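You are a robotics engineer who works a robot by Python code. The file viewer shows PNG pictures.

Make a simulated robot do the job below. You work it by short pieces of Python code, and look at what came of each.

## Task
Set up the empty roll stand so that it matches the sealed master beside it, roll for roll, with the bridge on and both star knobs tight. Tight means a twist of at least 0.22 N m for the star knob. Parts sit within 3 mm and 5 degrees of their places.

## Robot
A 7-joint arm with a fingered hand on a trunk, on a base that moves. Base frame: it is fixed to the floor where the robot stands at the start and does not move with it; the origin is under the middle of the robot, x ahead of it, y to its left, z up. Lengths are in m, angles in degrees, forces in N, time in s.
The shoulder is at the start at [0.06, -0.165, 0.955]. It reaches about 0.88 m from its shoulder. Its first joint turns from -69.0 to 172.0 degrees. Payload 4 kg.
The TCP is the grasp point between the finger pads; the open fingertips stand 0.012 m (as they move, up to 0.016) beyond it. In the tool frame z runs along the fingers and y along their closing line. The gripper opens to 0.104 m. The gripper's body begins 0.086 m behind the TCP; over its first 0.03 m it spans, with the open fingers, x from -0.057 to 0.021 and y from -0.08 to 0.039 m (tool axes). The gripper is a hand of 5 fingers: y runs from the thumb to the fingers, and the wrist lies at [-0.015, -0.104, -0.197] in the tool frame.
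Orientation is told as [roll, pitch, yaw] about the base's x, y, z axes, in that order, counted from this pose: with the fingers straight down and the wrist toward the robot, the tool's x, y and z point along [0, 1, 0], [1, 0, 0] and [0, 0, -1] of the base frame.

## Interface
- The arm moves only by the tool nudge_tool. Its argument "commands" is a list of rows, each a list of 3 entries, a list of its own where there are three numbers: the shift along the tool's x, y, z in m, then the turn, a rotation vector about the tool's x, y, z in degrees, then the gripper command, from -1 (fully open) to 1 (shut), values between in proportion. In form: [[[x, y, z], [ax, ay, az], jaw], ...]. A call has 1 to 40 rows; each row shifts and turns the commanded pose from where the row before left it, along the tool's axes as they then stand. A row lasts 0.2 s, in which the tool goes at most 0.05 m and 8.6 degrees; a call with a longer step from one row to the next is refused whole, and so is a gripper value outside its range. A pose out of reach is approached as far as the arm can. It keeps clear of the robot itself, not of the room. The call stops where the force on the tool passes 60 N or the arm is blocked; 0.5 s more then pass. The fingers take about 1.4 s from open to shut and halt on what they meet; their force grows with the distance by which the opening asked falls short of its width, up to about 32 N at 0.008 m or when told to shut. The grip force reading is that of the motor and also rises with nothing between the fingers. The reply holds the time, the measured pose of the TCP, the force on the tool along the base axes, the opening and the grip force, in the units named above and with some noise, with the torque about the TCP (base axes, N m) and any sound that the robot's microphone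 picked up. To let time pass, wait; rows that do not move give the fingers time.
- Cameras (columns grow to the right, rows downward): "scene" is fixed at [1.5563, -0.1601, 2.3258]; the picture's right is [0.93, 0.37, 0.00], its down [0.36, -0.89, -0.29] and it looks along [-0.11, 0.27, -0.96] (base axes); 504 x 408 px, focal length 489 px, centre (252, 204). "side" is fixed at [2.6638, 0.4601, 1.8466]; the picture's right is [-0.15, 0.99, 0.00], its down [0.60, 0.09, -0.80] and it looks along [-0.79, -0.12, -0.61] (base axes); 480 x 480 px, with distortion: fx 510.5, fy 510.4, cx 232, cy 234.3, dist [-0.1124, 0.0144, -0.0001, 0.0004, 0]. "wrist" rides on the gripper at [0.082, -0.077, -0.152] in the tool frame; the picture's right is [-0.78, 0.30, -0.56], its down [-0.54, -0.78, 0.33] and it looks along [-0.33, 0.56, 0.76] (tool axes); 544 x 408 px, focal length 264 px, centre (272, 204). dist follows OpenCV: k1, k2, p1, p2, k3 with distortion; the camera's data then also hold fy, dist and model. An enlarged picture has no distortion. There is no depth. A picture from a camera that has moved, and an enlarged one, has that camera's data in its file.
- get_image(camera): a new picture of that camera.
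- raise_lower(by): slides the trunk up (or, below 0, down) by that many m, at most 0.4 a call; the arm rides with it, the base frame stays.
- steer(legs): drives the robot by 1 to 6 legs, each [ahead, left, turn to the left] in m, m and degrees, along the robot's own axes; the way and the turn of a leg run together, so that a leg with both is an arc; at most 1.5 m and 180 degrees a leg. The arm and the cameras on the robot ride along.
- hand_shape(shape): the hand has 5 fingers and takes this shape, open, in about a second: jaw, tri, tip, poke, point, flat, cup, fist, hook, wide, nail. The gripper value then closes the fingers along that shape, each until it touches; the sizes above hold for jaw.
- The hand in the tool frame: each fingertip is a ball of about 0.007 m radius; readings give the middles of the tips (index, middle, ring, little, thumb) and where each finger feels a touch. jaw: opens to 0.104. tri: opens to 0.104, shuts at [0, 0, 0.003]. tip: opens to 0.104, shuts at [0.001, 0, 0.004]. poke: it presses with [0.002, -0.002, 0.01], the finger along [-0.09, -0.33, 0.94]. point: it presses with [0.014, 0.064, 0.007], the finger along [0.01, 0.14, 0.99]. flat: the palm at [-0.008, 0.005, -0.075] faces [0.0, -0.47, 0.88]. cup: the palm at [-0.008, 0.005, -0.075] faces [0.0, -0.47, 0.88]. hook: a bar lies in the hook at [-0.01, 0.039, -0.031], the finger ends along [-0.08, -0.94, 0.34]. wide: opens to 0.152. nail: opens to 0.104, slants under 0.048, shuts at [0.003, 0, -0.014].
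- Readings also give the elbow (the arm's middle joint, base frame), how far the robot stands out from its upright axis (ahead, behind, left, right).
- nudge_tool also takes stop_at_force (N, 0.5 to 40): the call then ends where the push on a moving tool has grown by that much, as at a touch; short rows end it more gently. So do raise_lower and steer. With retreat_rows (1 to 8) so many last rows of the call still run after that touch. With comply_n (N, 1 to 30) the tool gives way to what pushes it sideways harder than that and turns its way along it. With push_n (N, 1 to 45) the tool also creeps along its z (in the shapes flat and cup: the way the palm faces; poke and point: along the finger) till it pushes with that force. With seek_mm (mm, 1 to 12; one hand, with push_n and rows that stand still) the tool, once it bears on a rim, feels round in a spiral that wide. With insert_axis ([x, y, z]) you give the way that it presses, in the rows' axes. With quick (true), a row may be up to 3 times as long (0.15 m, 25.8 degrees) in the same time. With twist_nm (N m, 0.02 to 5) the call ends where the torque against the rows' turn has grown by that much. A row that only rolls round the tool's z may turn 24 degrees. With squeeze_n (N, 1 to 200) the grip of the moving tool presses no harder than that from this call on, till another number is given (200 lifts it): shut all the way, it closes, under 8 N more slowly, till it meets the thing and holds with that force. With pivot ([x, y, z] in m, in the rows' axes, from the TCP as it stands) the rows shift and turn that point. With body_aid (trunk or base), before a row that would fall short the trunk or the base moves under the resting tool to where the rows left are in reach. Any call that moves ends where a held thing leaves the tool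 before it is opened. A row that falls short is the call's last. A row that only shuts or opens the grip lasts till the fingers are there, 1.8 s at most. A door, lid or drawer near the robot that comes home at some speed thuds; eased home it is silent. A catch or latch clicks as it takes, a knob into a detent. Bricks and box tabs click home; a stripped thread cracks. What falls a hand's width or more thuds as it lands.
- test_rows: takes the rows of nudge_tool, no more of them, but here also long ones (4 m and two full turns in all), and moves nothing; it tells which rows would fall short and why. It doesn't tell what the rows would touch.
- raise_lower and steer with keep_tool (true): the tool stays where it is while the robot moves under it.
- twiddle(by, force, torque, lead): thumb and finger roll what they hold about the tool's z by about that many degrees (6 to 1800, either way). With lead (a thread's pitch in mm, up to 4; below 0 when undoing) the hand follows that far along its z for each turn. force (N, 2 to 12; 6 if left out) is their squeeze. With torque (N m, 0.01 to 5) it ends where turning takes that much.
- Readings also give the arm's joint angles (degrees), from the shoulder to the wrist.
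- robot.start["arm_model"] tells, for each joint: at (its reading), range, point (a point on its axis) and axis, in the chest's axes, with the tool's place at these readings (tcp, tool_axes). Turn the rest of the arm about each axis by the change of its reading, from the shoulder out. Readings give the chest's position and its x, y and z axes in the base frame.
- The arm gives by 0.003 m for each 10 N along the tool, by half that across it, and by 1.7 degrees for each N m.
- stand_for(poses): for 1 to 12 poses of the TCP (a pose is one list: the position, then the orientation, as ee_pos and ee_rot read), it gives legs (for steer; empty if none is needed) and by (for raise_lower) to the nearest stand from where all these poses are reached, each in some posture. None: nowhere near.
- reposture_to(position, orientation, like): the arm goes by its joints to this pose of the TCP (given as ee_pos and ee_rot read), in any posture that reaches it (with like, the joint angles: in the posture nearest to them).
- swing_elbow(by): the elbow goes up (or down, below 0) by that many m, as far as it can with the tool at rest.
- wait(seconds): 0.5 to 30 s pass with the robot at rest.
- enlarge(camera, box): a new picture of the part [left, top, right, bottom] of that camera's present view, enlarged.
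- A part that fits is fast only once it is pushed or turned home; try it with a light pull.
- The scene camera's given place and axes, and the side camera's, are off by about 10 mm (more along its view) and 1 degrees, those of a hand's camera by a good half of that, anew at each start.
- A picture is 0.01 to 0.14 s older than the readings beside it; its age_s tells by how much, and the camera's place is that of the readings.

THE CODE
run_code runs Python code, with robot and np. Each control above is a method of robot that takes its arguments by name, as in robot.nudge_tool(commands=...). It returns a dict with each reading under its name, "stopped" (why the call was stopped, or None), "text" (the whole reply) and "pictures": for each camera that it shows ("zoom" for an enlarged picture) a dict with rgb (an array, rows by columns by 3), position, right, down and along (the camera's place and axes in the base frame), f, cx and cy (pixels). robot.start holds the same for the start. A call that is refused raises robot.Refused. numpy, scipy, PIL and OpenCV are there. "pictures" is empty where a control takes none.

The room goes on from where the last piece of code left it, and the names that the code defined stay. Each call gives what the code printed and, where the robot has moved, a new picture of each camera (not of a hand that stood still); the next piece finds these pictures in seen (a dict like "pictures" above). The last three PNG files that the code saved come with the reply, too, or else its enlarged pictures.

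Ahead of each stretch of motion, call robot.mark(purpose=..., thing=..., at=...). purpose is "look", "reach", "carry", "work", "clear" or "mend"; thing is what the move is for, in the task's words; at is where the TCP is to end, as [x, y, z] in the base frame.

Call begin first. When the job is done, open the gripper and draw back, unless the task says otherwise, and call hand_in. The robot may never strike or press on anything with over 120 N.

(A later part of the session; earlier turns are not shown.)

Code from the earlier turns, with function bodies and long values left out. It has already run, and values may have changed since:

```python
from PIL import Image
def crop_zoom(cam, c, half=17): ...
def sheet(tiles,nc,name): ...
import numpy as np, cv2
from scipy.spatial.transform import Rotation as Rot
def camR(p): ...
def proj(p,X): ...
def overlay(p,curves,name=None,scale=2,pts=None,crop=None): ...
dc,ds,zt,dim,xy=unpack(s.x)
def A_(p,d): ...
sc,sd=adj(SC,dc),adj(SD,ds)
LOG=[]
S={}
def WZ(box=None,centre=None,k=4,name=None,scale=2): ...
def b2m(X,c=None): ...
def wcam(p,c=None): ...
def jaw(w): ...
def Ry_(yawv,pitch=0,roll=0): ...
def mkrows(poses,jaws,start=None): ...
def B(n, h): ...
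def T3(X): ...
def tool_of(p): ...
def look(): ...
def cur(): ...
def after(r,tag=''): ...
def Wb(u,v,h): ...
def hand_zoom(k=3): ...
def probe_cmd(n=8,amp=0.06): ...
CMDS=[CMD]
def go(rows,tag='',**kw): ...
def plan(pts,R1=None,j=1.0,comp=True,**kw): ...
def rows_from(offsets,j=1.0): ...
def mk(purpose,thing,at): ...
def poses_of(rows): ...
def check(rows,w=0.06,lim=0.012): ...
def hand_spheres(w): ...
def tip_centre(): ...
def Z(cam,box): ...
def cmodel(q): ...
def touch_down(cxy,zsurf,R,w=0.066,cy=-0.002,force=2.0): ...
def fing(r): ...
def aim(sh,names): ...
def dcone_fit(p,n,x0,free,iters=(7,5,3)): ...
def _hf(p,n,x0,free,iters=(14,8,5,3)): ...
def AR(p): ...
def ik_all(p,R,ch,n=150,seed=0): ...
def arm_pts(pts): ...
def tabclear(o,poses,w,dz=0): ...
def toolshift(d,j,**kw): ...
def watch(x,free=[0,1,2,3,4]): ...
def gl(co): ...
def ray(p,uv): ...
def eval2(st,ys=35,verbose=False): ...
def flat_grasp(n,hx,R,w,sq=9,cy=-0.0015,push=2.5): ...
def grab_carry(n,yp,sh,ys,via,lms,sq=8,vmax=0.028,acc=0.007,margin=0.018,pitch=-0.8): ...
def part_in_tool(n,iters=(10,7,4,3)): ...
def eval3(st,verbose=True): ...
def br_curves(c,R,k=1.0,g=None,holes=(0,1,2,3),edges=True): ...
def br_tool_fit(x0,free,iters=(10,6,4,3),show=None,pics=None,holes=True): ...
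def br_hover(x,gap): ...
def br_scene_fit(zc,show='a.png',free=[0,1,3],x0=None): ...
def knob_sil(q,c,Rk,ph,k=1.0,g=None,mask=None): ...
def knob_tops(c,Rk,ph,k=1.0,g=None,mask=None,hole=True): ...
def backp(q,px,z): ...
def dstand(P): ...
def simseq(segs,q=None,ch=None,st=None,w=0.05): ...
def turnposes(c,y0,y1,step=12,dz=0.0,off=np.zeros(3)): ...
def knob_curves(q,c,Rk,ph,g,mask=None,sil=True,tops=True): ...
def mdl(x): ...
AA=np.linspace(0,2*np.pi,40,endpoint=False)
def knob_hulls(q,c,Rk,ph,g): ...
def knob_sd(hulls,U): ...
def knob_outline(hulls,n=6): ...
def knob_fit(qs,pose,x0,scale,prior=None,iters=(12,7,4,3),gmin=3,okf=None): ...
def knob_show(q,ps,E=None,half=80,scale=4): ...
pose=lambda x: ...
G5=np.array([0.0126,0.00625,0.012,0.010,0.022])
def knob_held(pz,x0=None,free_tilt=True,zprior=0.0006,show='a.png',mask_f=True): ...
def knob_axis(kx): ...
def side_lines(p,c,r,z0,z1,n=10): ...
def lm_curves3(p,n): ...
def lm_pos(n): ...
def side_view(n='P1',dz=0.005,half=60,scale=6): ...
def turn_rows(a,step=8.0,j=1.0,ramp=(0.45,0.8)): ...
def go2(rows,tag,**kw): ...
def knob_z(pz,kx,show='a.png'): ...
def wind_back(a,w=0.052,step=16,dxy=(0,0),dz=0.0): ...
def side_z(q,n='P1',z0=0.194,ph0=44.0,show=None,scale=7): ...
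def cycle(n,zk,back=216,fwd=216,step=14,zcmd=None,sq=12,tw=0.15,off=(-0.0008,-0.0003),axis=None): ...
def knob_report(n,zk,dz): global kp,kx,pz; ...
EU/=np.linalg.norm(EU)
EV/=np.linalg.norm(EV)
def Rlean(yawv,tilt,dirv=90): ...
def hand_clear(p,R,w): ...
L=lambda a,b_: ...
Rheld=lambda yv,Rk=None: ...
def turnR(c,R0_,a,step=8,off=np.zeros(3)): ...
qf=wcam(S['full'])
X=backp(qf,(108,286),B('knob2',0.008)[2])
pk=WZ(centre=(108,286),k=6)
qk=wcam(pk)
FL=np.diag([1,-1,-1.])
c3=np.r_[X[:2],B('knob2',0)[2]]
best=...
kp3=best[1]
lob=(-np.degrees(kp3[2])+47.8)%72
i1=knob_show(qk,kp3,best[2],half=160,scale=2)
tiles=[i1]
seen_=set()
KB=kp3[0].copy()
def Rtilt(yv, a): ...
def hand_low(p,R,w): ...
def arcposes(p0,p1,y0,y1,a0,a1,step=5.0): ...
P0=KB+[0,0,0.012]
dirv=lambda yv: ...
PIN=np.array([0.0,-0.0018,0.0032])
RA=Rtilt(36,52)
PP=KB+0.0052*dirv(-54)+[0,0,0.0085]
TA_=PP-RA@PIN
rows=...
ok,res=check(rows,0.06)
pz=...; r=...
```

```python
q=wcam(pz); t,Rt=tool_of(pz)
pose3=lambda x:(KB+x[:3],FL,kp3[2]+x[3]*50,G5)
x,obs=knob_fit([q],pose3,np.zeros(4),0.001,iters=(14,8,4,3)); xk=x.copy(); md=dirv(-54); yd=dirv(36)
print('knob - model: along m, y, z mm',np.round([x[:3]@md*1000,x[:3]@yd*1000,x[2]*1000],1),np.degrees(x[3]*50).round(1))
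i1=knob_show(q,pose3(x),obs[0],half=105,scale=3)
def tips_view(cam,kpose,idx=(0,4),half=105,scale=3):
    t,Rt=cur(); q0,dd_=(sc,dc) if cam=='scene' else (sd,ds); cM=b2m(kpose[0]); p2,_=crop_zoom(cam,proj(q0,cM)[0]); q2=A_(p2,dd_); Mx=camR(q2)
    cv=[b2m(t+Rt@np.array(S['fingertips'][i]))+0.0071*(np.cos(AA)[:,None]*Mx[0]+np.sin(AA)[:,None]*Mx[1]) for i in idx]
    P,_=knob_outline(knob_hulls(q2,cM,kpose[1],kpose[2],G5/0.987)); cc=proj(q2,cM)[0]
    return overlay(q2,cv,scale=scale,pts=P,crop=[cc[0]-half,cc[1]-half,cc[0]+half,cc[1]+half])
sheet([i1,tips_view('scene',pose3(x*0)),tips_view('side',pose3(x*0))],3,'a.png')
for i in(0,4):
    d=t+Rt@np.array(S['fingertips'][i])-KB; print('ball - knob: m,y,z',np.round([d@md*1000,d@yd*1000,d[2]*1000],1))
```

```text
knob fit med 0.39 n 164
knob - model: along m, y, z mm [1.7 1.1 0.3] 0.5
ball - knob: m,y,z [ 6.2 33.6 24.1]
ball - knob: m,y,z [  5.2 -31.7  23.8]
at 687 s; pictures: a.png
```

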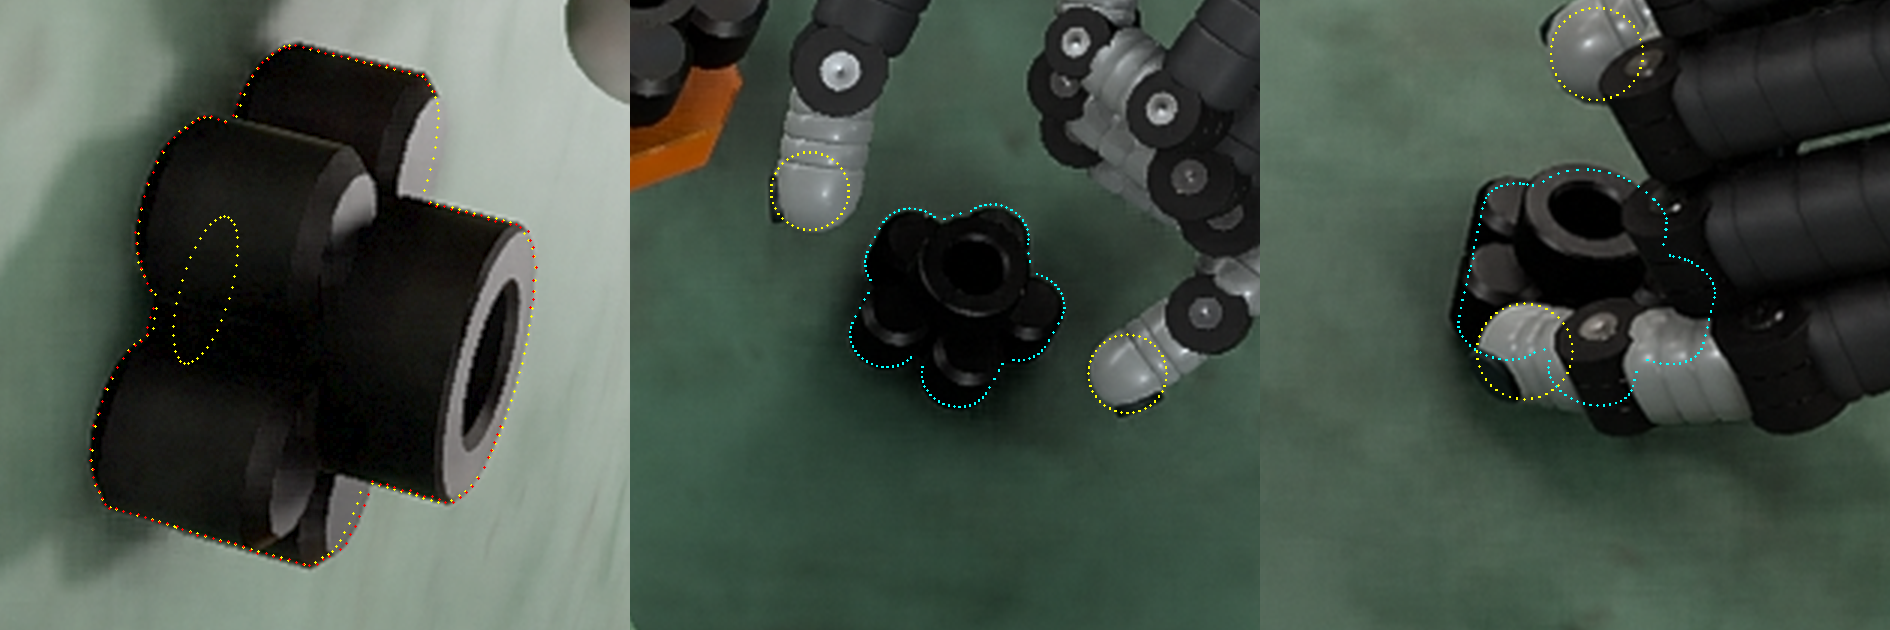

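```python
sh=0.0005*yd
zs=[0.004,0.008,0.011,0.0135,0.0155,0.017,0.0185]
r=go(rows_from([sh-[0,0,z] for z in zs],j=list(np.linspace(jaw(0.049),jaw(0.044),len(zs)))),'down',stop_at_force=1.8); fing(r)
def balls():
    t,Rt=cur()
    for i in(0,4):
        d=t+Rt@np.array(S['fingertips'][i])-KB; print('ball - knob: m,y,z',np.round([d@md*1000,d@yd*1000,d[2]*1000],1))
balls(); pz=hand_zoom(3.2); Image.fromarray(pz['rgb']).resize((1088,816),Image.LANCZOS).save('a.png')
```

```text
down t=688.9 stop=stopped in row 7: the force on the tool changed by as much as was asked; the commanded pose now lies on the row's line, as far along as the tool got tcp=[1.1784 0.2881 0.0093] rpy=[-51.7  -0.   36.2] F=[0.8, 0.1, 1.5] T=[-0.01, 0.0, 0.03] w=0.0448 g=0.1
     q [80.5, 41.4, -124.1, 77.4, 29.2, -76.8, 65.3] elbow [0.99 0.08 0.36] base [ 0.989 -0.422] 2.9 cz 1.2594 {'touch': [[0.0035, 0.0319, 0.012], None, None, None, None], 'stopped in row 7': "the force on the tool changed by as much as was asked; the commanded pose now lies on the row's line, as far along as the tool got"}
cmd-true mm [0.5 2.2 1.2] deg [-0.15  0.04 -0.07] rms 0.93 8
     true-cmd mm [-0.2 -1.7 -1.3] deg [ 0.15 -0.12  0.08]
      tips [[0.1, 28.4, 4.8], [-8.3, -4.8, -47.1], [-0.6, -30.4, 3.7]] touch [[3.5, 31.9, 12.0], None, None]
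ball - knob: m,y,z [ 7.5 31.3  6.2]
ball - knob: m,y,z [  7.3 -27.5   7.3]
at 689 s; pictures: scene, wrist, side, a.png
```

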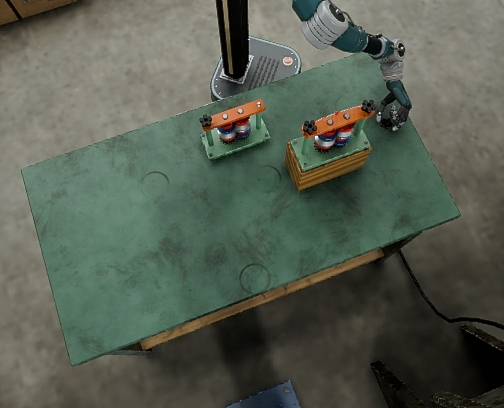

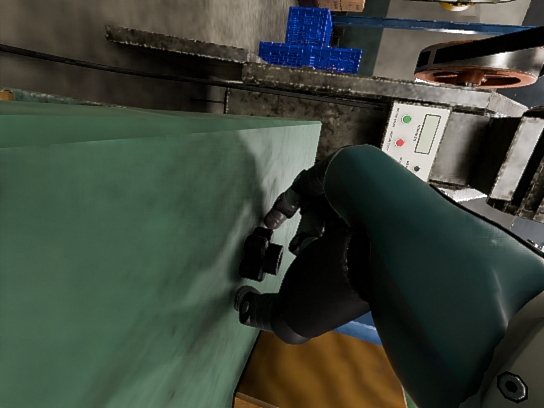

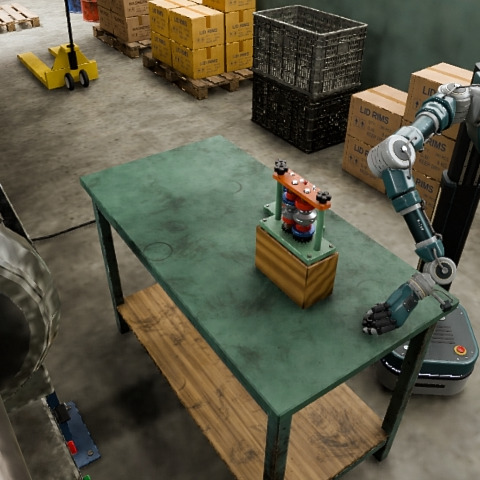

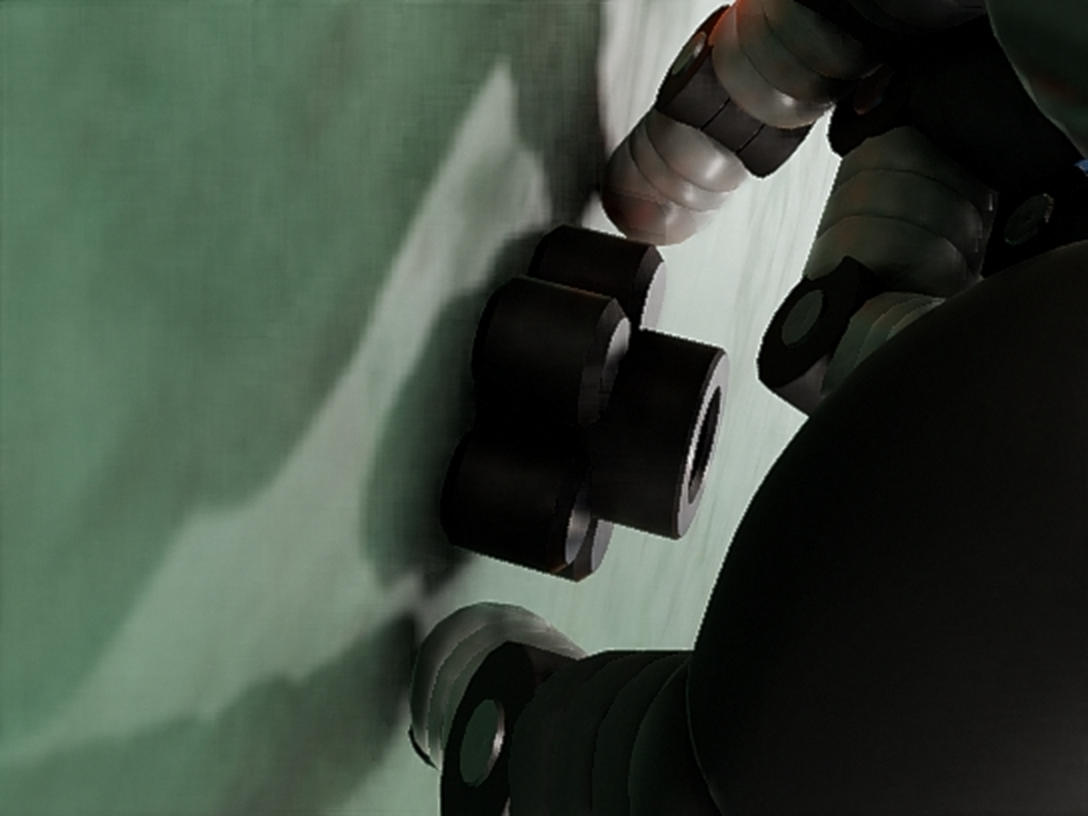

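```python
r=go(rows_from([-0.001*md-0.0005*yd],j=jaw(0.042))+[[[0,0,0],[0,0,0],1.0]]*3,'pinch',squeeze_n=9); fing(r); balls()
def knob_free(pz,kpose,rs=3.0,ps_=0.002,show=True,scale=3):
    """full pose fit near a guess; returns pose in the base frame"""
    q=wcam(pz); t,Rt=tool_of(pz); c,Rk,ph,g=kpose; mid=c-Rk[:,2]*0.008
    def pose(x):
        Rn=Rk@Rot.from_rotvec([x[3]*50,x[4]*50,0]).as_matrix(); return (mid+x[:3]+Rn[:,2]*0.008,Rn,ph+x[5]*50,g)
    T=t+Rt@np.array(S['fingertips'][4])
    okf=lambda q,E:np.linalg.norm(E-proj(q,T)[0],axis=1)>0.0125*q['f']/np.linalg.norm(T-q['position'])
    x,obs=knob_fit([q],pose,np.zeros(6),0.001,prior=lambda x:np.r_[x[:3]/ps_*0.3,x[3:5]*50/np.radians(rs)*0.3],okf=okf,iters=(14,8,4,3)); k=pose(x)
    print('   knob axis (u,v,z)',np.round(k[1][:,2]@np.c_[EU,EV,[0,0,1]],3),'top uvz',T3(k[0])[0].round(4),'turn deg',np.degrees(x[3:6]*50).round(1))
    for i in(0,4):
        d=k[1].T@(t+Rt@np.array(S['fingertips'][i])-k[0]); print('   ball in knob: r',round(np.hypot(*d[:2])*1000,1),'angle from lobe',round(np.degrees(np.arctan2(d[1],d[0])-k[2])%72,1),'below top',round(-d[2]*1000,1))
    return k,knob_show(q,k,obs[0],half=105,scale=scale)
pz=hand_zoom(3.2); kq,i1=knob_free(pz,pose3(xk)); sheet([i1,tips_view('scene',kq),tips_view('side',kq)],3,'a.png')
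```

```text
pinch t=690.2 stop=None tcp=[1.1799 0.2857 0.0102] rpy=[-51.8   0.   36.1] F=[0.9, 0.6, 0.6] T=[-0.01, 0.04, 0.0] w=0.0294 g=4.8
     q [80.5, 41.3, -124.0, 77.4, 29.3, -77.0, 65.3] elbow [0.99 0.08 0.36] base [ 0.989 -0.422] 2.9 cz 1.2595 {'mean force': [0.04, 0.4, 0.72], 'touch': [[0.0013, 0.0156, 0.0005], None, None, None, [0.0004, -0.0158, -0.0021]]}
     true-cmd mm [-0.7 -0.5 -0.7] deg [ 0.13 -0.03  0.06]
      tips [[-0.9, 18.9, 3.4], [-9.4, -3.7, -55.9], [-0.1, -19.7, 2.2]] touch [[1.3, 15.6, 0.5], None, [0.4, -15.8, -2.1]]
ball - knob: m,y,z [ 4.5 20.7  8.6]
ball - knob: m,y,z [  3.1 -17.9   8.8]
knob fit med 0.53 n 97
   knob axis (u,v,z) [ 0.051 -0.193 -0.98 ] top uvz [ 1.1823  0.2767 -0.0007] turn deg [10.2 -5.4 22.1]
   ball in knob: r 24.7 angle from lobe 15.6 below top 13.9
   ball in knob: r 16.9 angle from lobe 5.0 below top 8.9
at 690 s; pictures: scene, wrist, side, a.png
```

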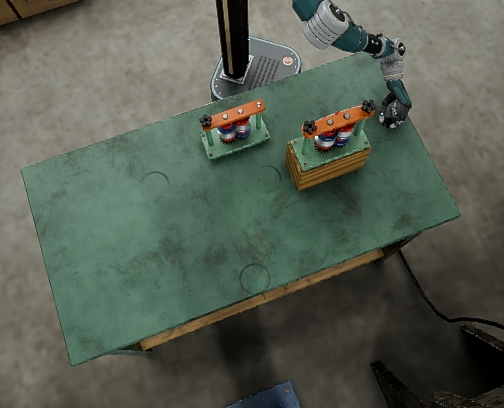

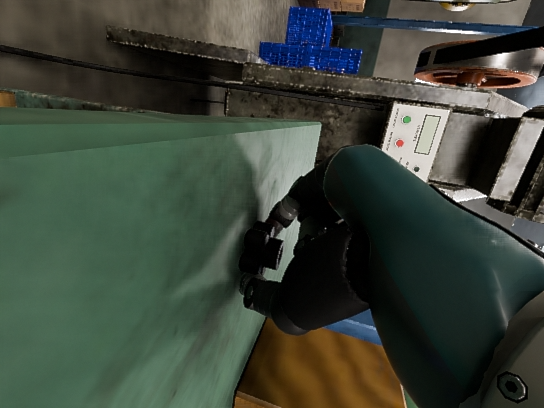

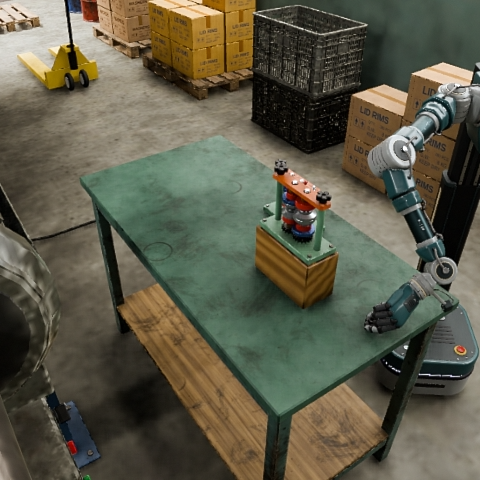

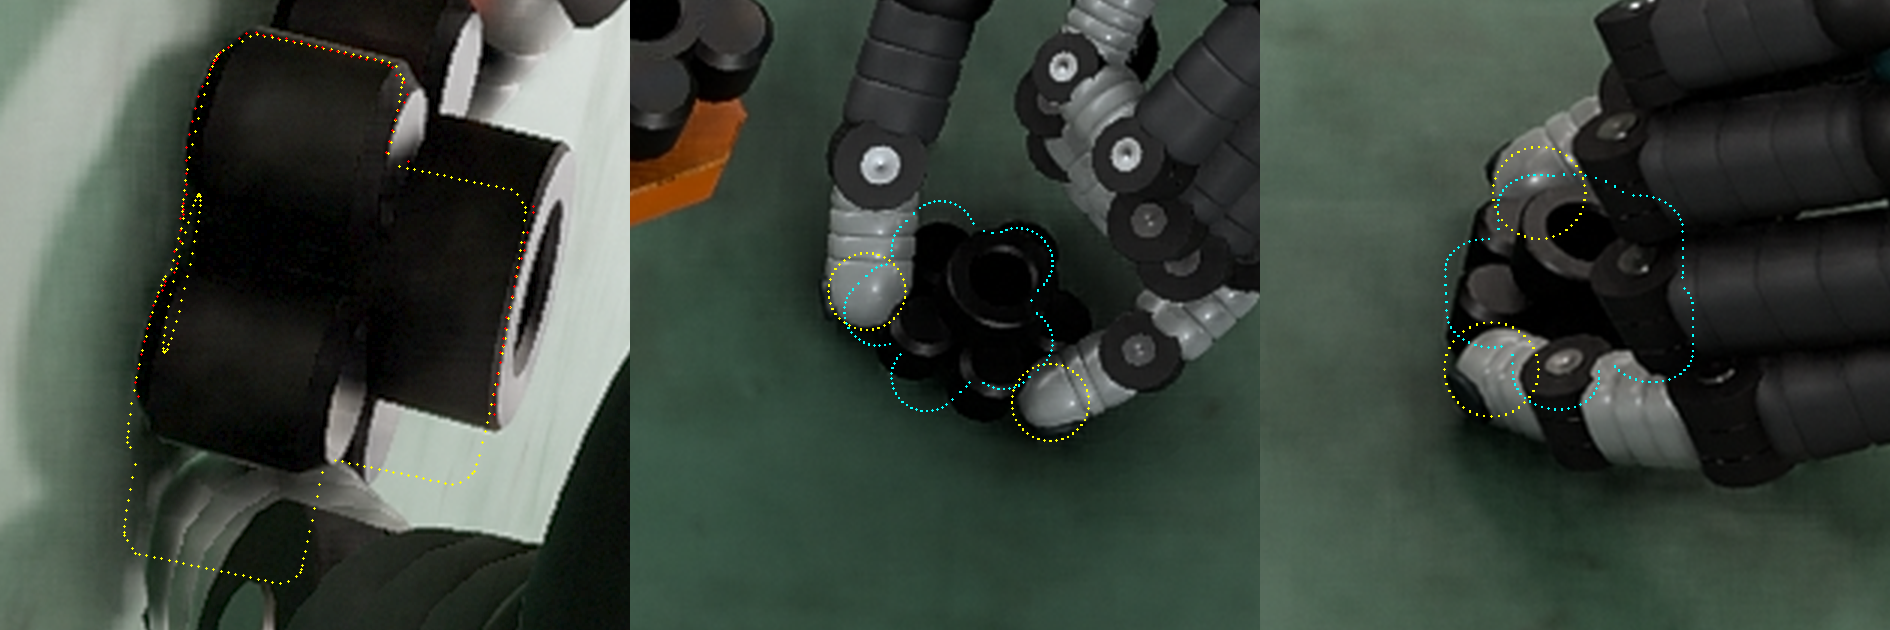

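```python
r=go([[[0,0,0],[0,0,0],1.0]]*2,'settle'); fing(r); balls()
pz=hand_zoom(3.2); k0=pose3(xk+np.r_[0.003*yd-0.001*md,0]); kq,i1=knob_free(pz,k0,rs=1.0); sheet([i1,tips_view('scene',kq),tips_view('side',kq)],3,'a.png')
```

```text
settle t=691.2 stop=None tcp=[1.1797 0.2858 0.0104] rpy=[-51.8   0.   36.1] F=[-0.3, 0.1, 1.1] T=[0.01, 0.0, 0.01] w=0.0262 g=6.3
     q [80.5, 41.3, -124.0, 77.4, 29.3, -77.0, 65.3] elbow [0.99 0.08 0.36] base [ 0.989 -0.422] 2.9 cz 1.2595 {'mean force': [-0.06, 0.19, 1.55], 'touch': [[0.002, 0.0158, -0.0001], None, None, None, [0.0005, -0.0158, -0.0011]]}
     true-cmd mm [-0.7 -0.7 -0.5] deg [ 0.13 -0.02  0.04]
      tips [[0.8, 19.3, 4.7], [-7.8, -2.3, -57.7], [0.3, -19.1, 2.4]] touch [[2.0, 15.8, -0.1], None, [0.5, -15.8, -1.1]]
ball - knob: m,y,z [ 4.7 21.1  6.7]
ball - knob: m,y,z [  3.3 -17.3   8.5]
knob fit med 0.34 n 135
   knob axis (u,v,z) [ 0.013 -0.002 -1.   ] top uvz [ 1.1826  0.2868 -0.0005] turn deg [ 0.6  0.5 -0.5]
   ball in knob: r 17.6 angle from lobe 34.2 below top 7.1
   ball in knob: r 21.7 angle from lobe 45.0 below top 9.2
at 691 s; pictures: scene, wrist, side, a.png
```

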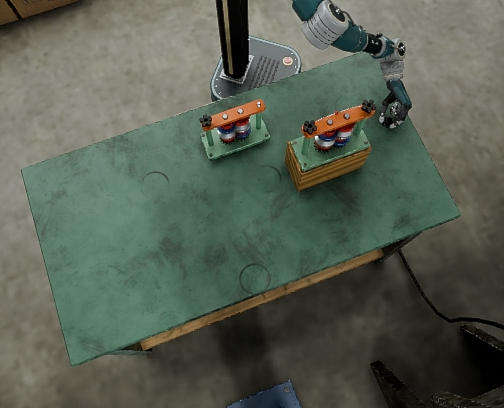

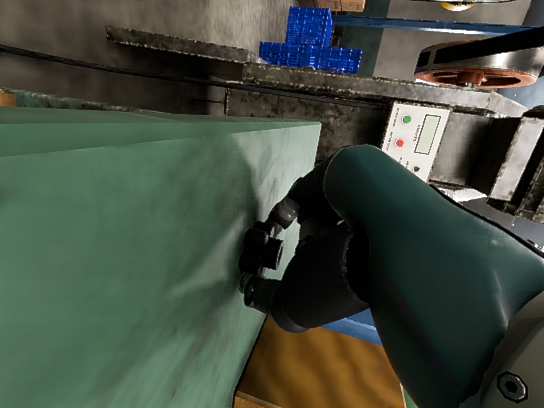

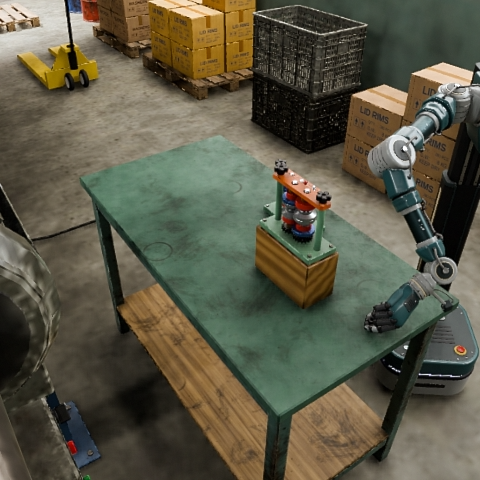

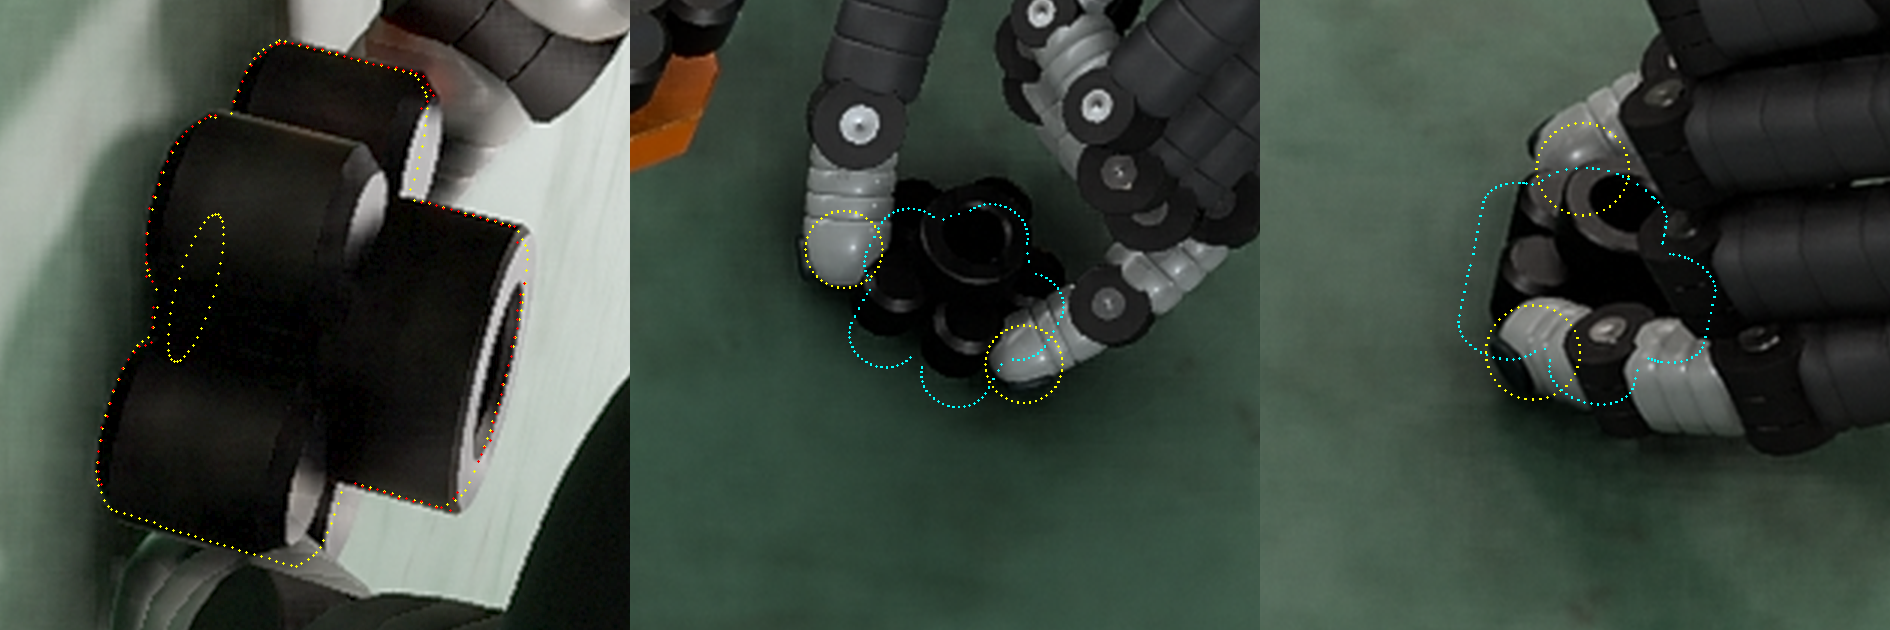

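```python
def roll_poses(P0_,P1_,y0,y1,a0,a1,n=24,lift=0.0,pin=PIN,pre=()):
    o=[]; R0_=Rtilt(y0,a0)
    for z in pre: o.append((P0_+[0,0,z]-R0_@pin,R0_))
    z0=pre[-1] if len(pre) else 0
    for k in range(1,n+1):
        s=k/n; f=0.35*s+0.65*s*s*(3-2*s); R=Rtilt(y0+(y1-y0)*f,a0+(a1-a0)*f); P=P0_+(P1_-P0_)*f; P[2]=P0_[2]+z0+(P1_[2]-P0_[2]-z0)*f+lift*np.sin(np.pi*s)**0.7 if s<1 else P1_[2]
        o.append((P-R@pin,R))
    return o
c,Rc=CMDS[0]; PIN=np.array([0.0,0.0,0.003]); P0_=c+Rc@PIN; P1_=Wb(1.175,0.225,0.0165)
ps=roll_poses(P0_,P1_,36,22,52,-38,n=24,lift=0.004,pin=PIN,pre=(0.002,0.005,0.008)); rows=mkrows(ps,[1.0]*len(ps),start=CMDS[0])
ok,res=check(rows,0.028); print([hand_low(p,Q,0.028)[0] for p,Q in ps]); t0,R0h=cur(); kq0=kq
if ok and res['handM']>0.02:
    r=go(rows,'roll'); fing(r); t1,R1h=cur(); dR=R1h@R0h.T
    pz=hand_zoom(3.2); k0=(t1+dR@(kq0[0]-t0),dR@kq0[1],kq0[2],G5); kq,i1=knob_free(pz,k0,rs=4.0); sheet([i1,tips_view('scene',kq),tips_view('side',kq)],3,'a.png')
```

```text
sim [ 56.  77. -92.  90.  29.  -5. 108.] [0.78 0.06 0.36] {'armM': 0.066, 'armS': 0.086, 'handM': 0.031, 'handS': 0.163, 'err': 0.0, 'tab': 0.106, 'dq': 4.56}
27 rows: every row is in reach
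[np.float64(3.3), np.float64(6.4), np.float64(9.4), np.float64(10.9), np.float64(12.3), np.float64(13.7), np.float64(15.2), np.float64(16.7), np.float64(18.3), np.float64(19.8), np.float64(21.4), np.float64(22.9), np.float64(24.3), np.float64(25.5), np.float64(26.7), np.float64(27.6), np.float64(28.4), np.float64(29.0), np.float64(29.4), np.float64(29.6), np.float64(29.6), np.float64(28.8), np.float64(27.8), np.float64(24.5), np.float64(20.9), np.float64(17.8), np.float64(14.9)]
roll t=697.8 stop=None tcp=[1.1739 0.2253 0.0187] rpy=[38.   0.3 21.9] F=[-0.7, -0.1, -0.8] T=[0.0, -0.02, 0.01] w=0.0257 g=7.1
     q [54.3, 77.1, -90.4, 90.8, 32.0, -6.6, 104.5] elbow [0.78 0.05 0.36] base [ 0.989 -0.422] 2.9 cz 1.26 {'touch': [[0.0011, 0.0142, -0.0005], None, None, None, [0.0009, -0.015, -0.0003]]}
     true-cmd mm [-0.2  0.4 -0.6] deg [ 0.07  0.31 -0.11]
      tips [[-0.7, 18.3, 3.4], [-7.8, -2.3, -57.7], [-0.9, -19.0, 2.5]] touch [[1.1, 14.2, -0.5], None, [0.9, -15.0, -0.3]]
knob fit med 0.44 n 134
   knob axis (u,v,z) [ 0.932 -0.36  -0.042] top uvz [1.1853 0.2238 0.0192] turn deg [-2.8 -0.5  0.3]
   ball in knob: r 16.1 angle from lobe 32.3 below top 9.2
   ball in knob: r 22.0 angle from lobe 44.4 below top 10.2
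at 698 s; pictures: scene, wrist, side, a.png
```

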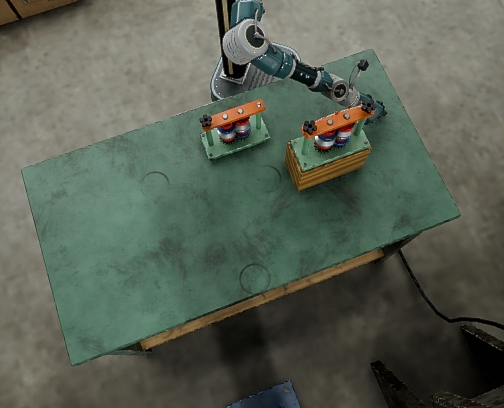

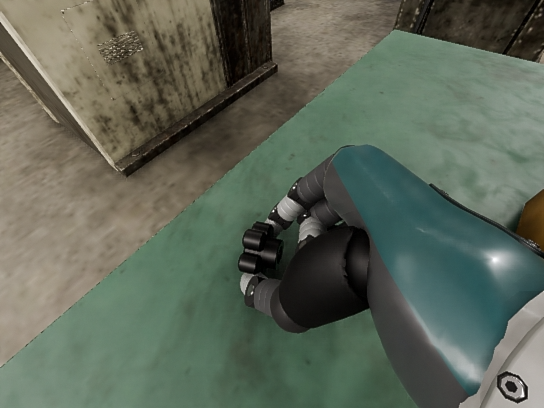

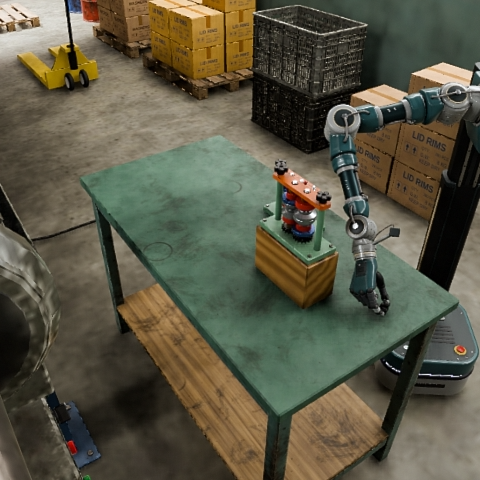

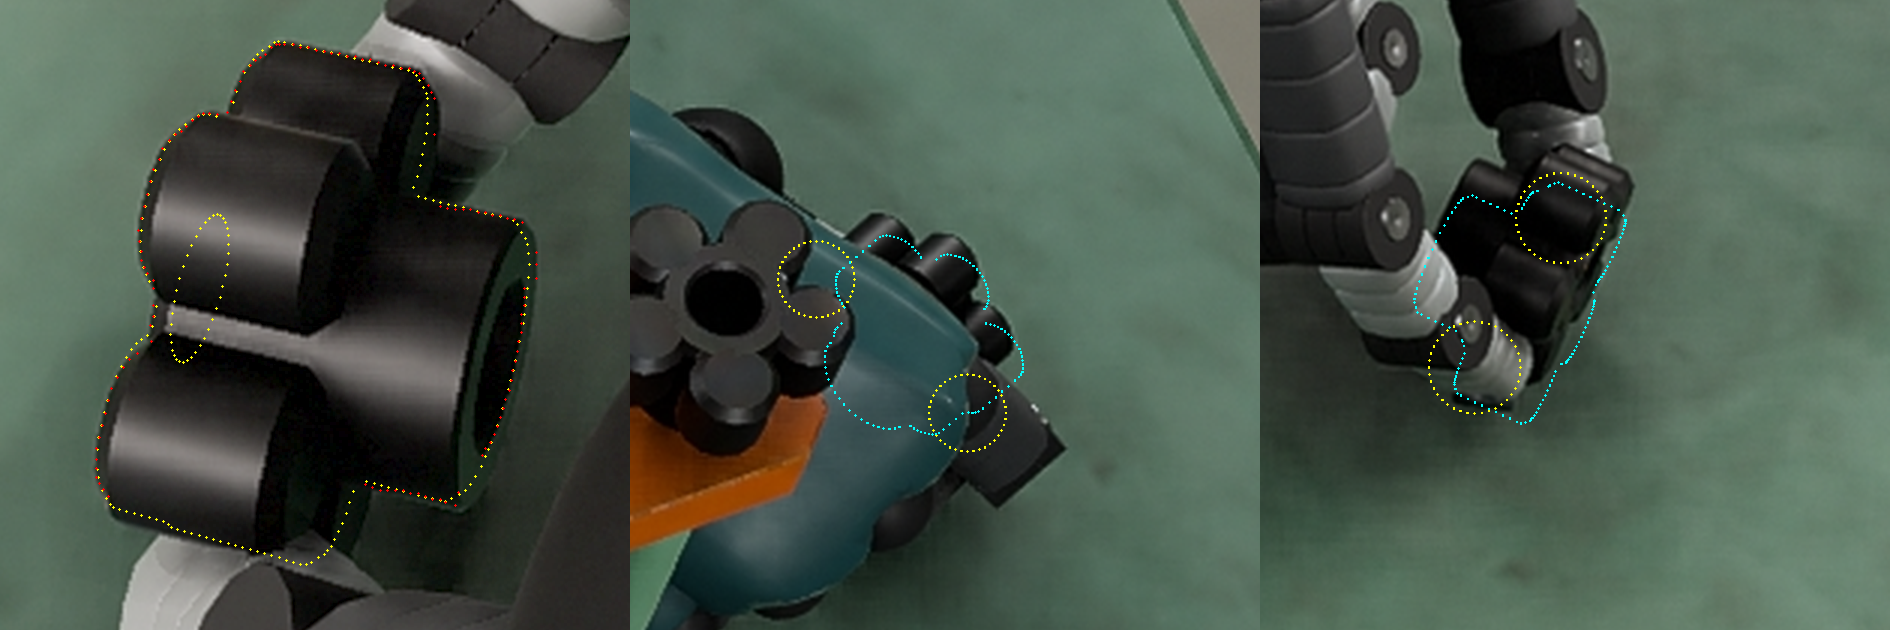

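```python
z0=cur()[0][2]
r=go(rows_from([[0,0,-z] for z in(0.002,0.004,0.0055,0.007,0.0085,0.01)]),'down',stop_at_force=1.5); fing(r); print('down',(z0-cur()[0][2])*1000)
t,Rt=cur(); print('pinch line z',T3(t+Rt@PIN))
pz=hand_zoom(3.2); k0=(kq[0]+t-t1,kq[1],kq[2],G5); kq,i1=knob_free(pz,k0,rs=4.0); sheet([i1,tips_view('scene',kq),tips_view('side',kq)],3,'a.png')
```

```text
down t=699.4 stop=stopped in row 6: the force on the tool changed by as much as was asked; the commanded pose now lies on the row's line, as far along as the tool got tcp=[1.1748 0.224  0.0116] rpy=[37.9  0.4 21.9] F=[0.4, 0.2, -0.4] T=[0.02, -0.01, -0.01] w=0.026 g=4.1
     q [51.3, 76.5, -87.7, 90.2, 30.1, -6.5, 105.6] elbow [0.78 0.05 0.35] base [ 0.989 -0.422] 2.9 cz 1.26 {'touch': [[0.0013, 0.0159, 0.0002], None, None, None, [0.0015, -0.0149, -0.0004]], 'stopped in row 6': "the force on the tool changed by as much as was asked; the commanded pose now lies on the row's line, as far along as the tool got"}
cmd-true mm [-0.4 -2.   0.5] deg [ 0.08 -0.45  0.08] rms 0.89 8
     true-cmd mm [ 0.1  1.5 -0.5] deg [-0.13  0.39 -0.1 ]
      tips [[-0.4, 18.9, 3.9], [-7.0, -3.0, -56.6], [-0.9, -19.4, 3.2]] touch [[1.3, 15.9, 0.2], None, [1.5, -14.9, -0.4]]
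down 6.975626830629134
pinch line z [[1.1766 0.2233 0.0092]]
knob fit med 0.47 n 136
   knob axis (u,v,z) [ 0.94  -0.337 -0.048] top uvz [1.1866 0.2232 0.0114] turn deg [-0.6  1.3  0.3]
   ball in knob: r 16.1 angle from lobe 30.5 below top 8.4
   ball in knob: r 22.8 angle from lobe 44.9 below top 10.5
at 699 s; pictures: scene, wrist, side, a.png
```

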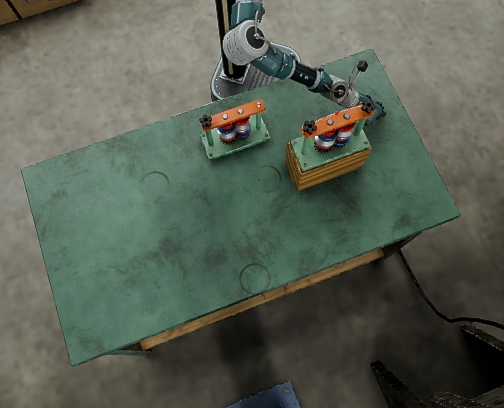

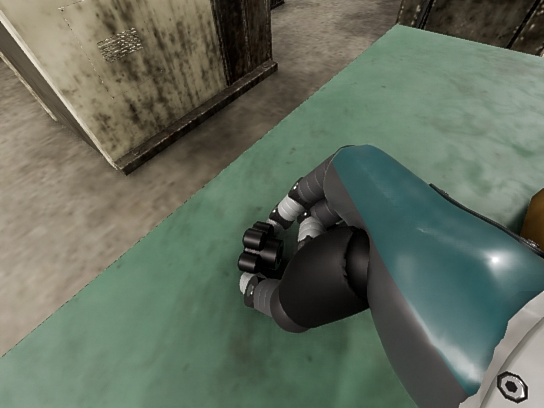

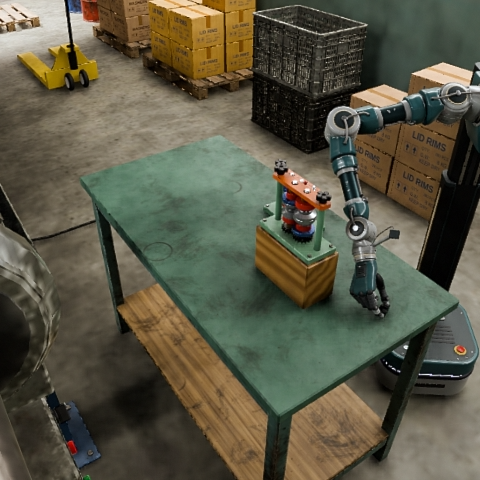

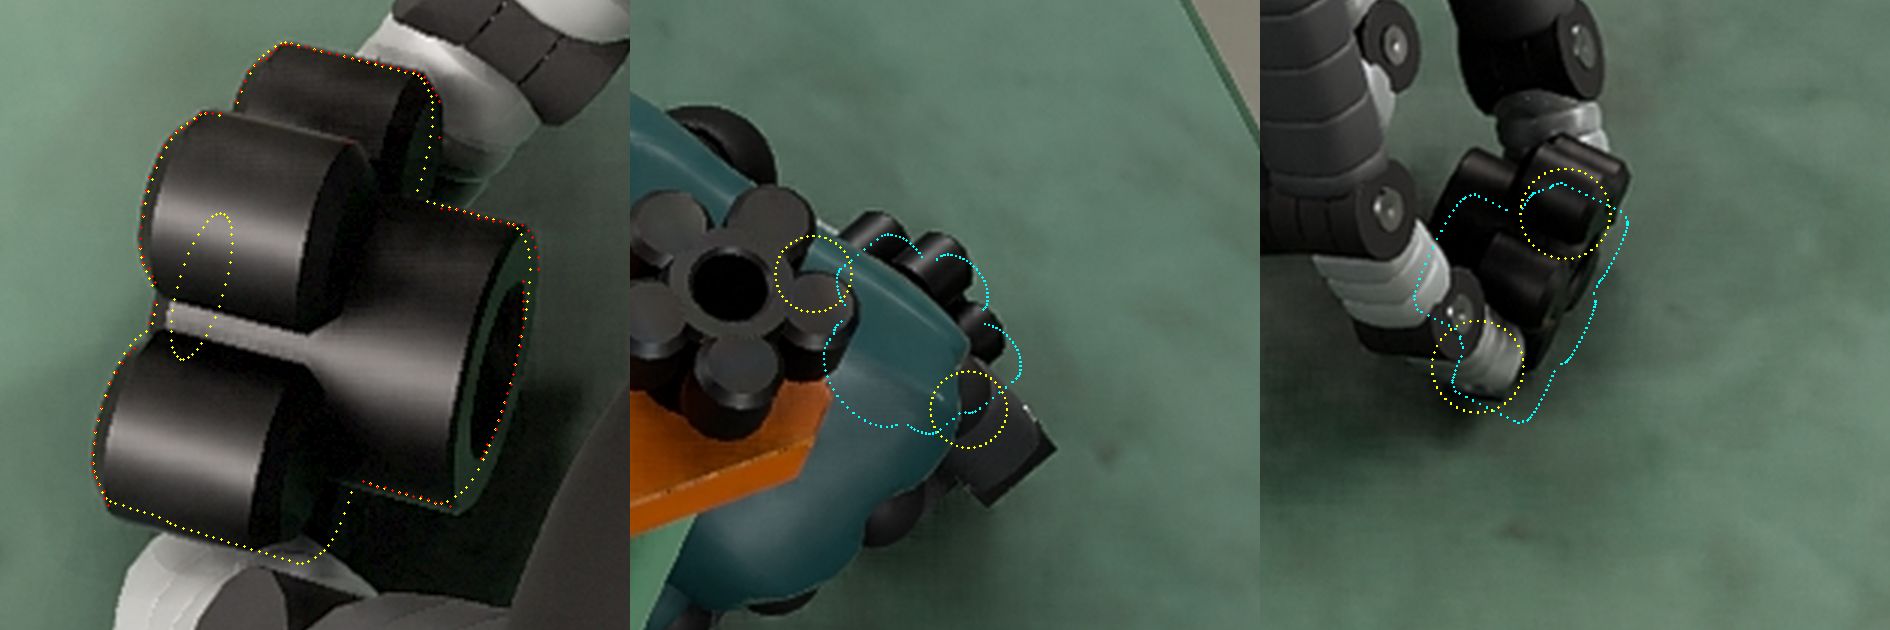

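```python
c,Rc=CMDS[0]; P0_=c+Rc@PIN; P1_=P0_+[0,0,0.004]; j=jaw(0.05)
ps=roll_poses(P0_,P1_,22,22,-38,52,n=15,lift=0.003,pin=PIN,pre=(0.002,)); rows=[[[0,0,0],[0,0,0],j]]+mkrows(ps,[j]*len(ps),start=CMDS[0])
ok,res=check(rows,0.05); print([hand_low(p,Q,0.05)[0] for p,Q in ps], max(np.linalg.norm(r_[1]) for r_ in rows))
if ok and res['handM']>0.02:
    r=go(rows,'back'); fing(r); pz=hand_zoom(3.2); Image.fromarray(pz['rgb']).resize((1088,816),Image.LANCZOS).save('b.png')
    k0=(kq[0]+[0,0,0.005],kq[1],kq[2],G5); sheet([tips_view('scene',k0,scale=4),tips_view('side',k0,scale=4)],2,'a.png')
```

```text
sim [  74.   38. -112.   78.   33.  -95.   68.] [1.   0.07 0.33] {'armM': 0.067, 'armS': 0.079, 'handM': 0.032, 'handS': 0.163, 'err': 0.0, 'tab': 0.109, 'dq': 9.063}
17 rows: every row is in reach
[np.float64(9.9), np.float64(14.3), np.float64(19.9), np.float64(23.2), np.float64(24.2), np.float64(24.1), np.float64(23.4), np.float64(22.4), np.float64(20.9), np.float64(19.0), np.float64(16.9), np.float64(14.6), np.float64(12.4), np.float64(10.3), np.float64(8.3), np.float64(6.4)] 7.941333333333324
back t=704.7 stop=None tcp=[1.1765 0.2242 0.0147] rpy=[-51.9   0.2  21.7] F=[-0.3, 0.8, 0.1] T=[-0.02, 0.01, -0.01] w=0.051 g=0.1
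     q [73.6, 39.0, -110.4, 79.1, 32.5, -96.1, 67.8] elbow [1.   0.07 0.33] base [ 0.989 -0.422] 2.9 cz 1.2597 
     true-cmd mm [-0.1 -1.1 -0.8] deg [ 0.25  0.14 -0.31]
      tips [[0.2, 32.4, 4.8], [-8.6, -3.6, -46.9], [-0.2, -33.2, 3.2]] touch [None, None, None]
at 705 s; pictures: scene, wrist, side, b.png, a.png
```

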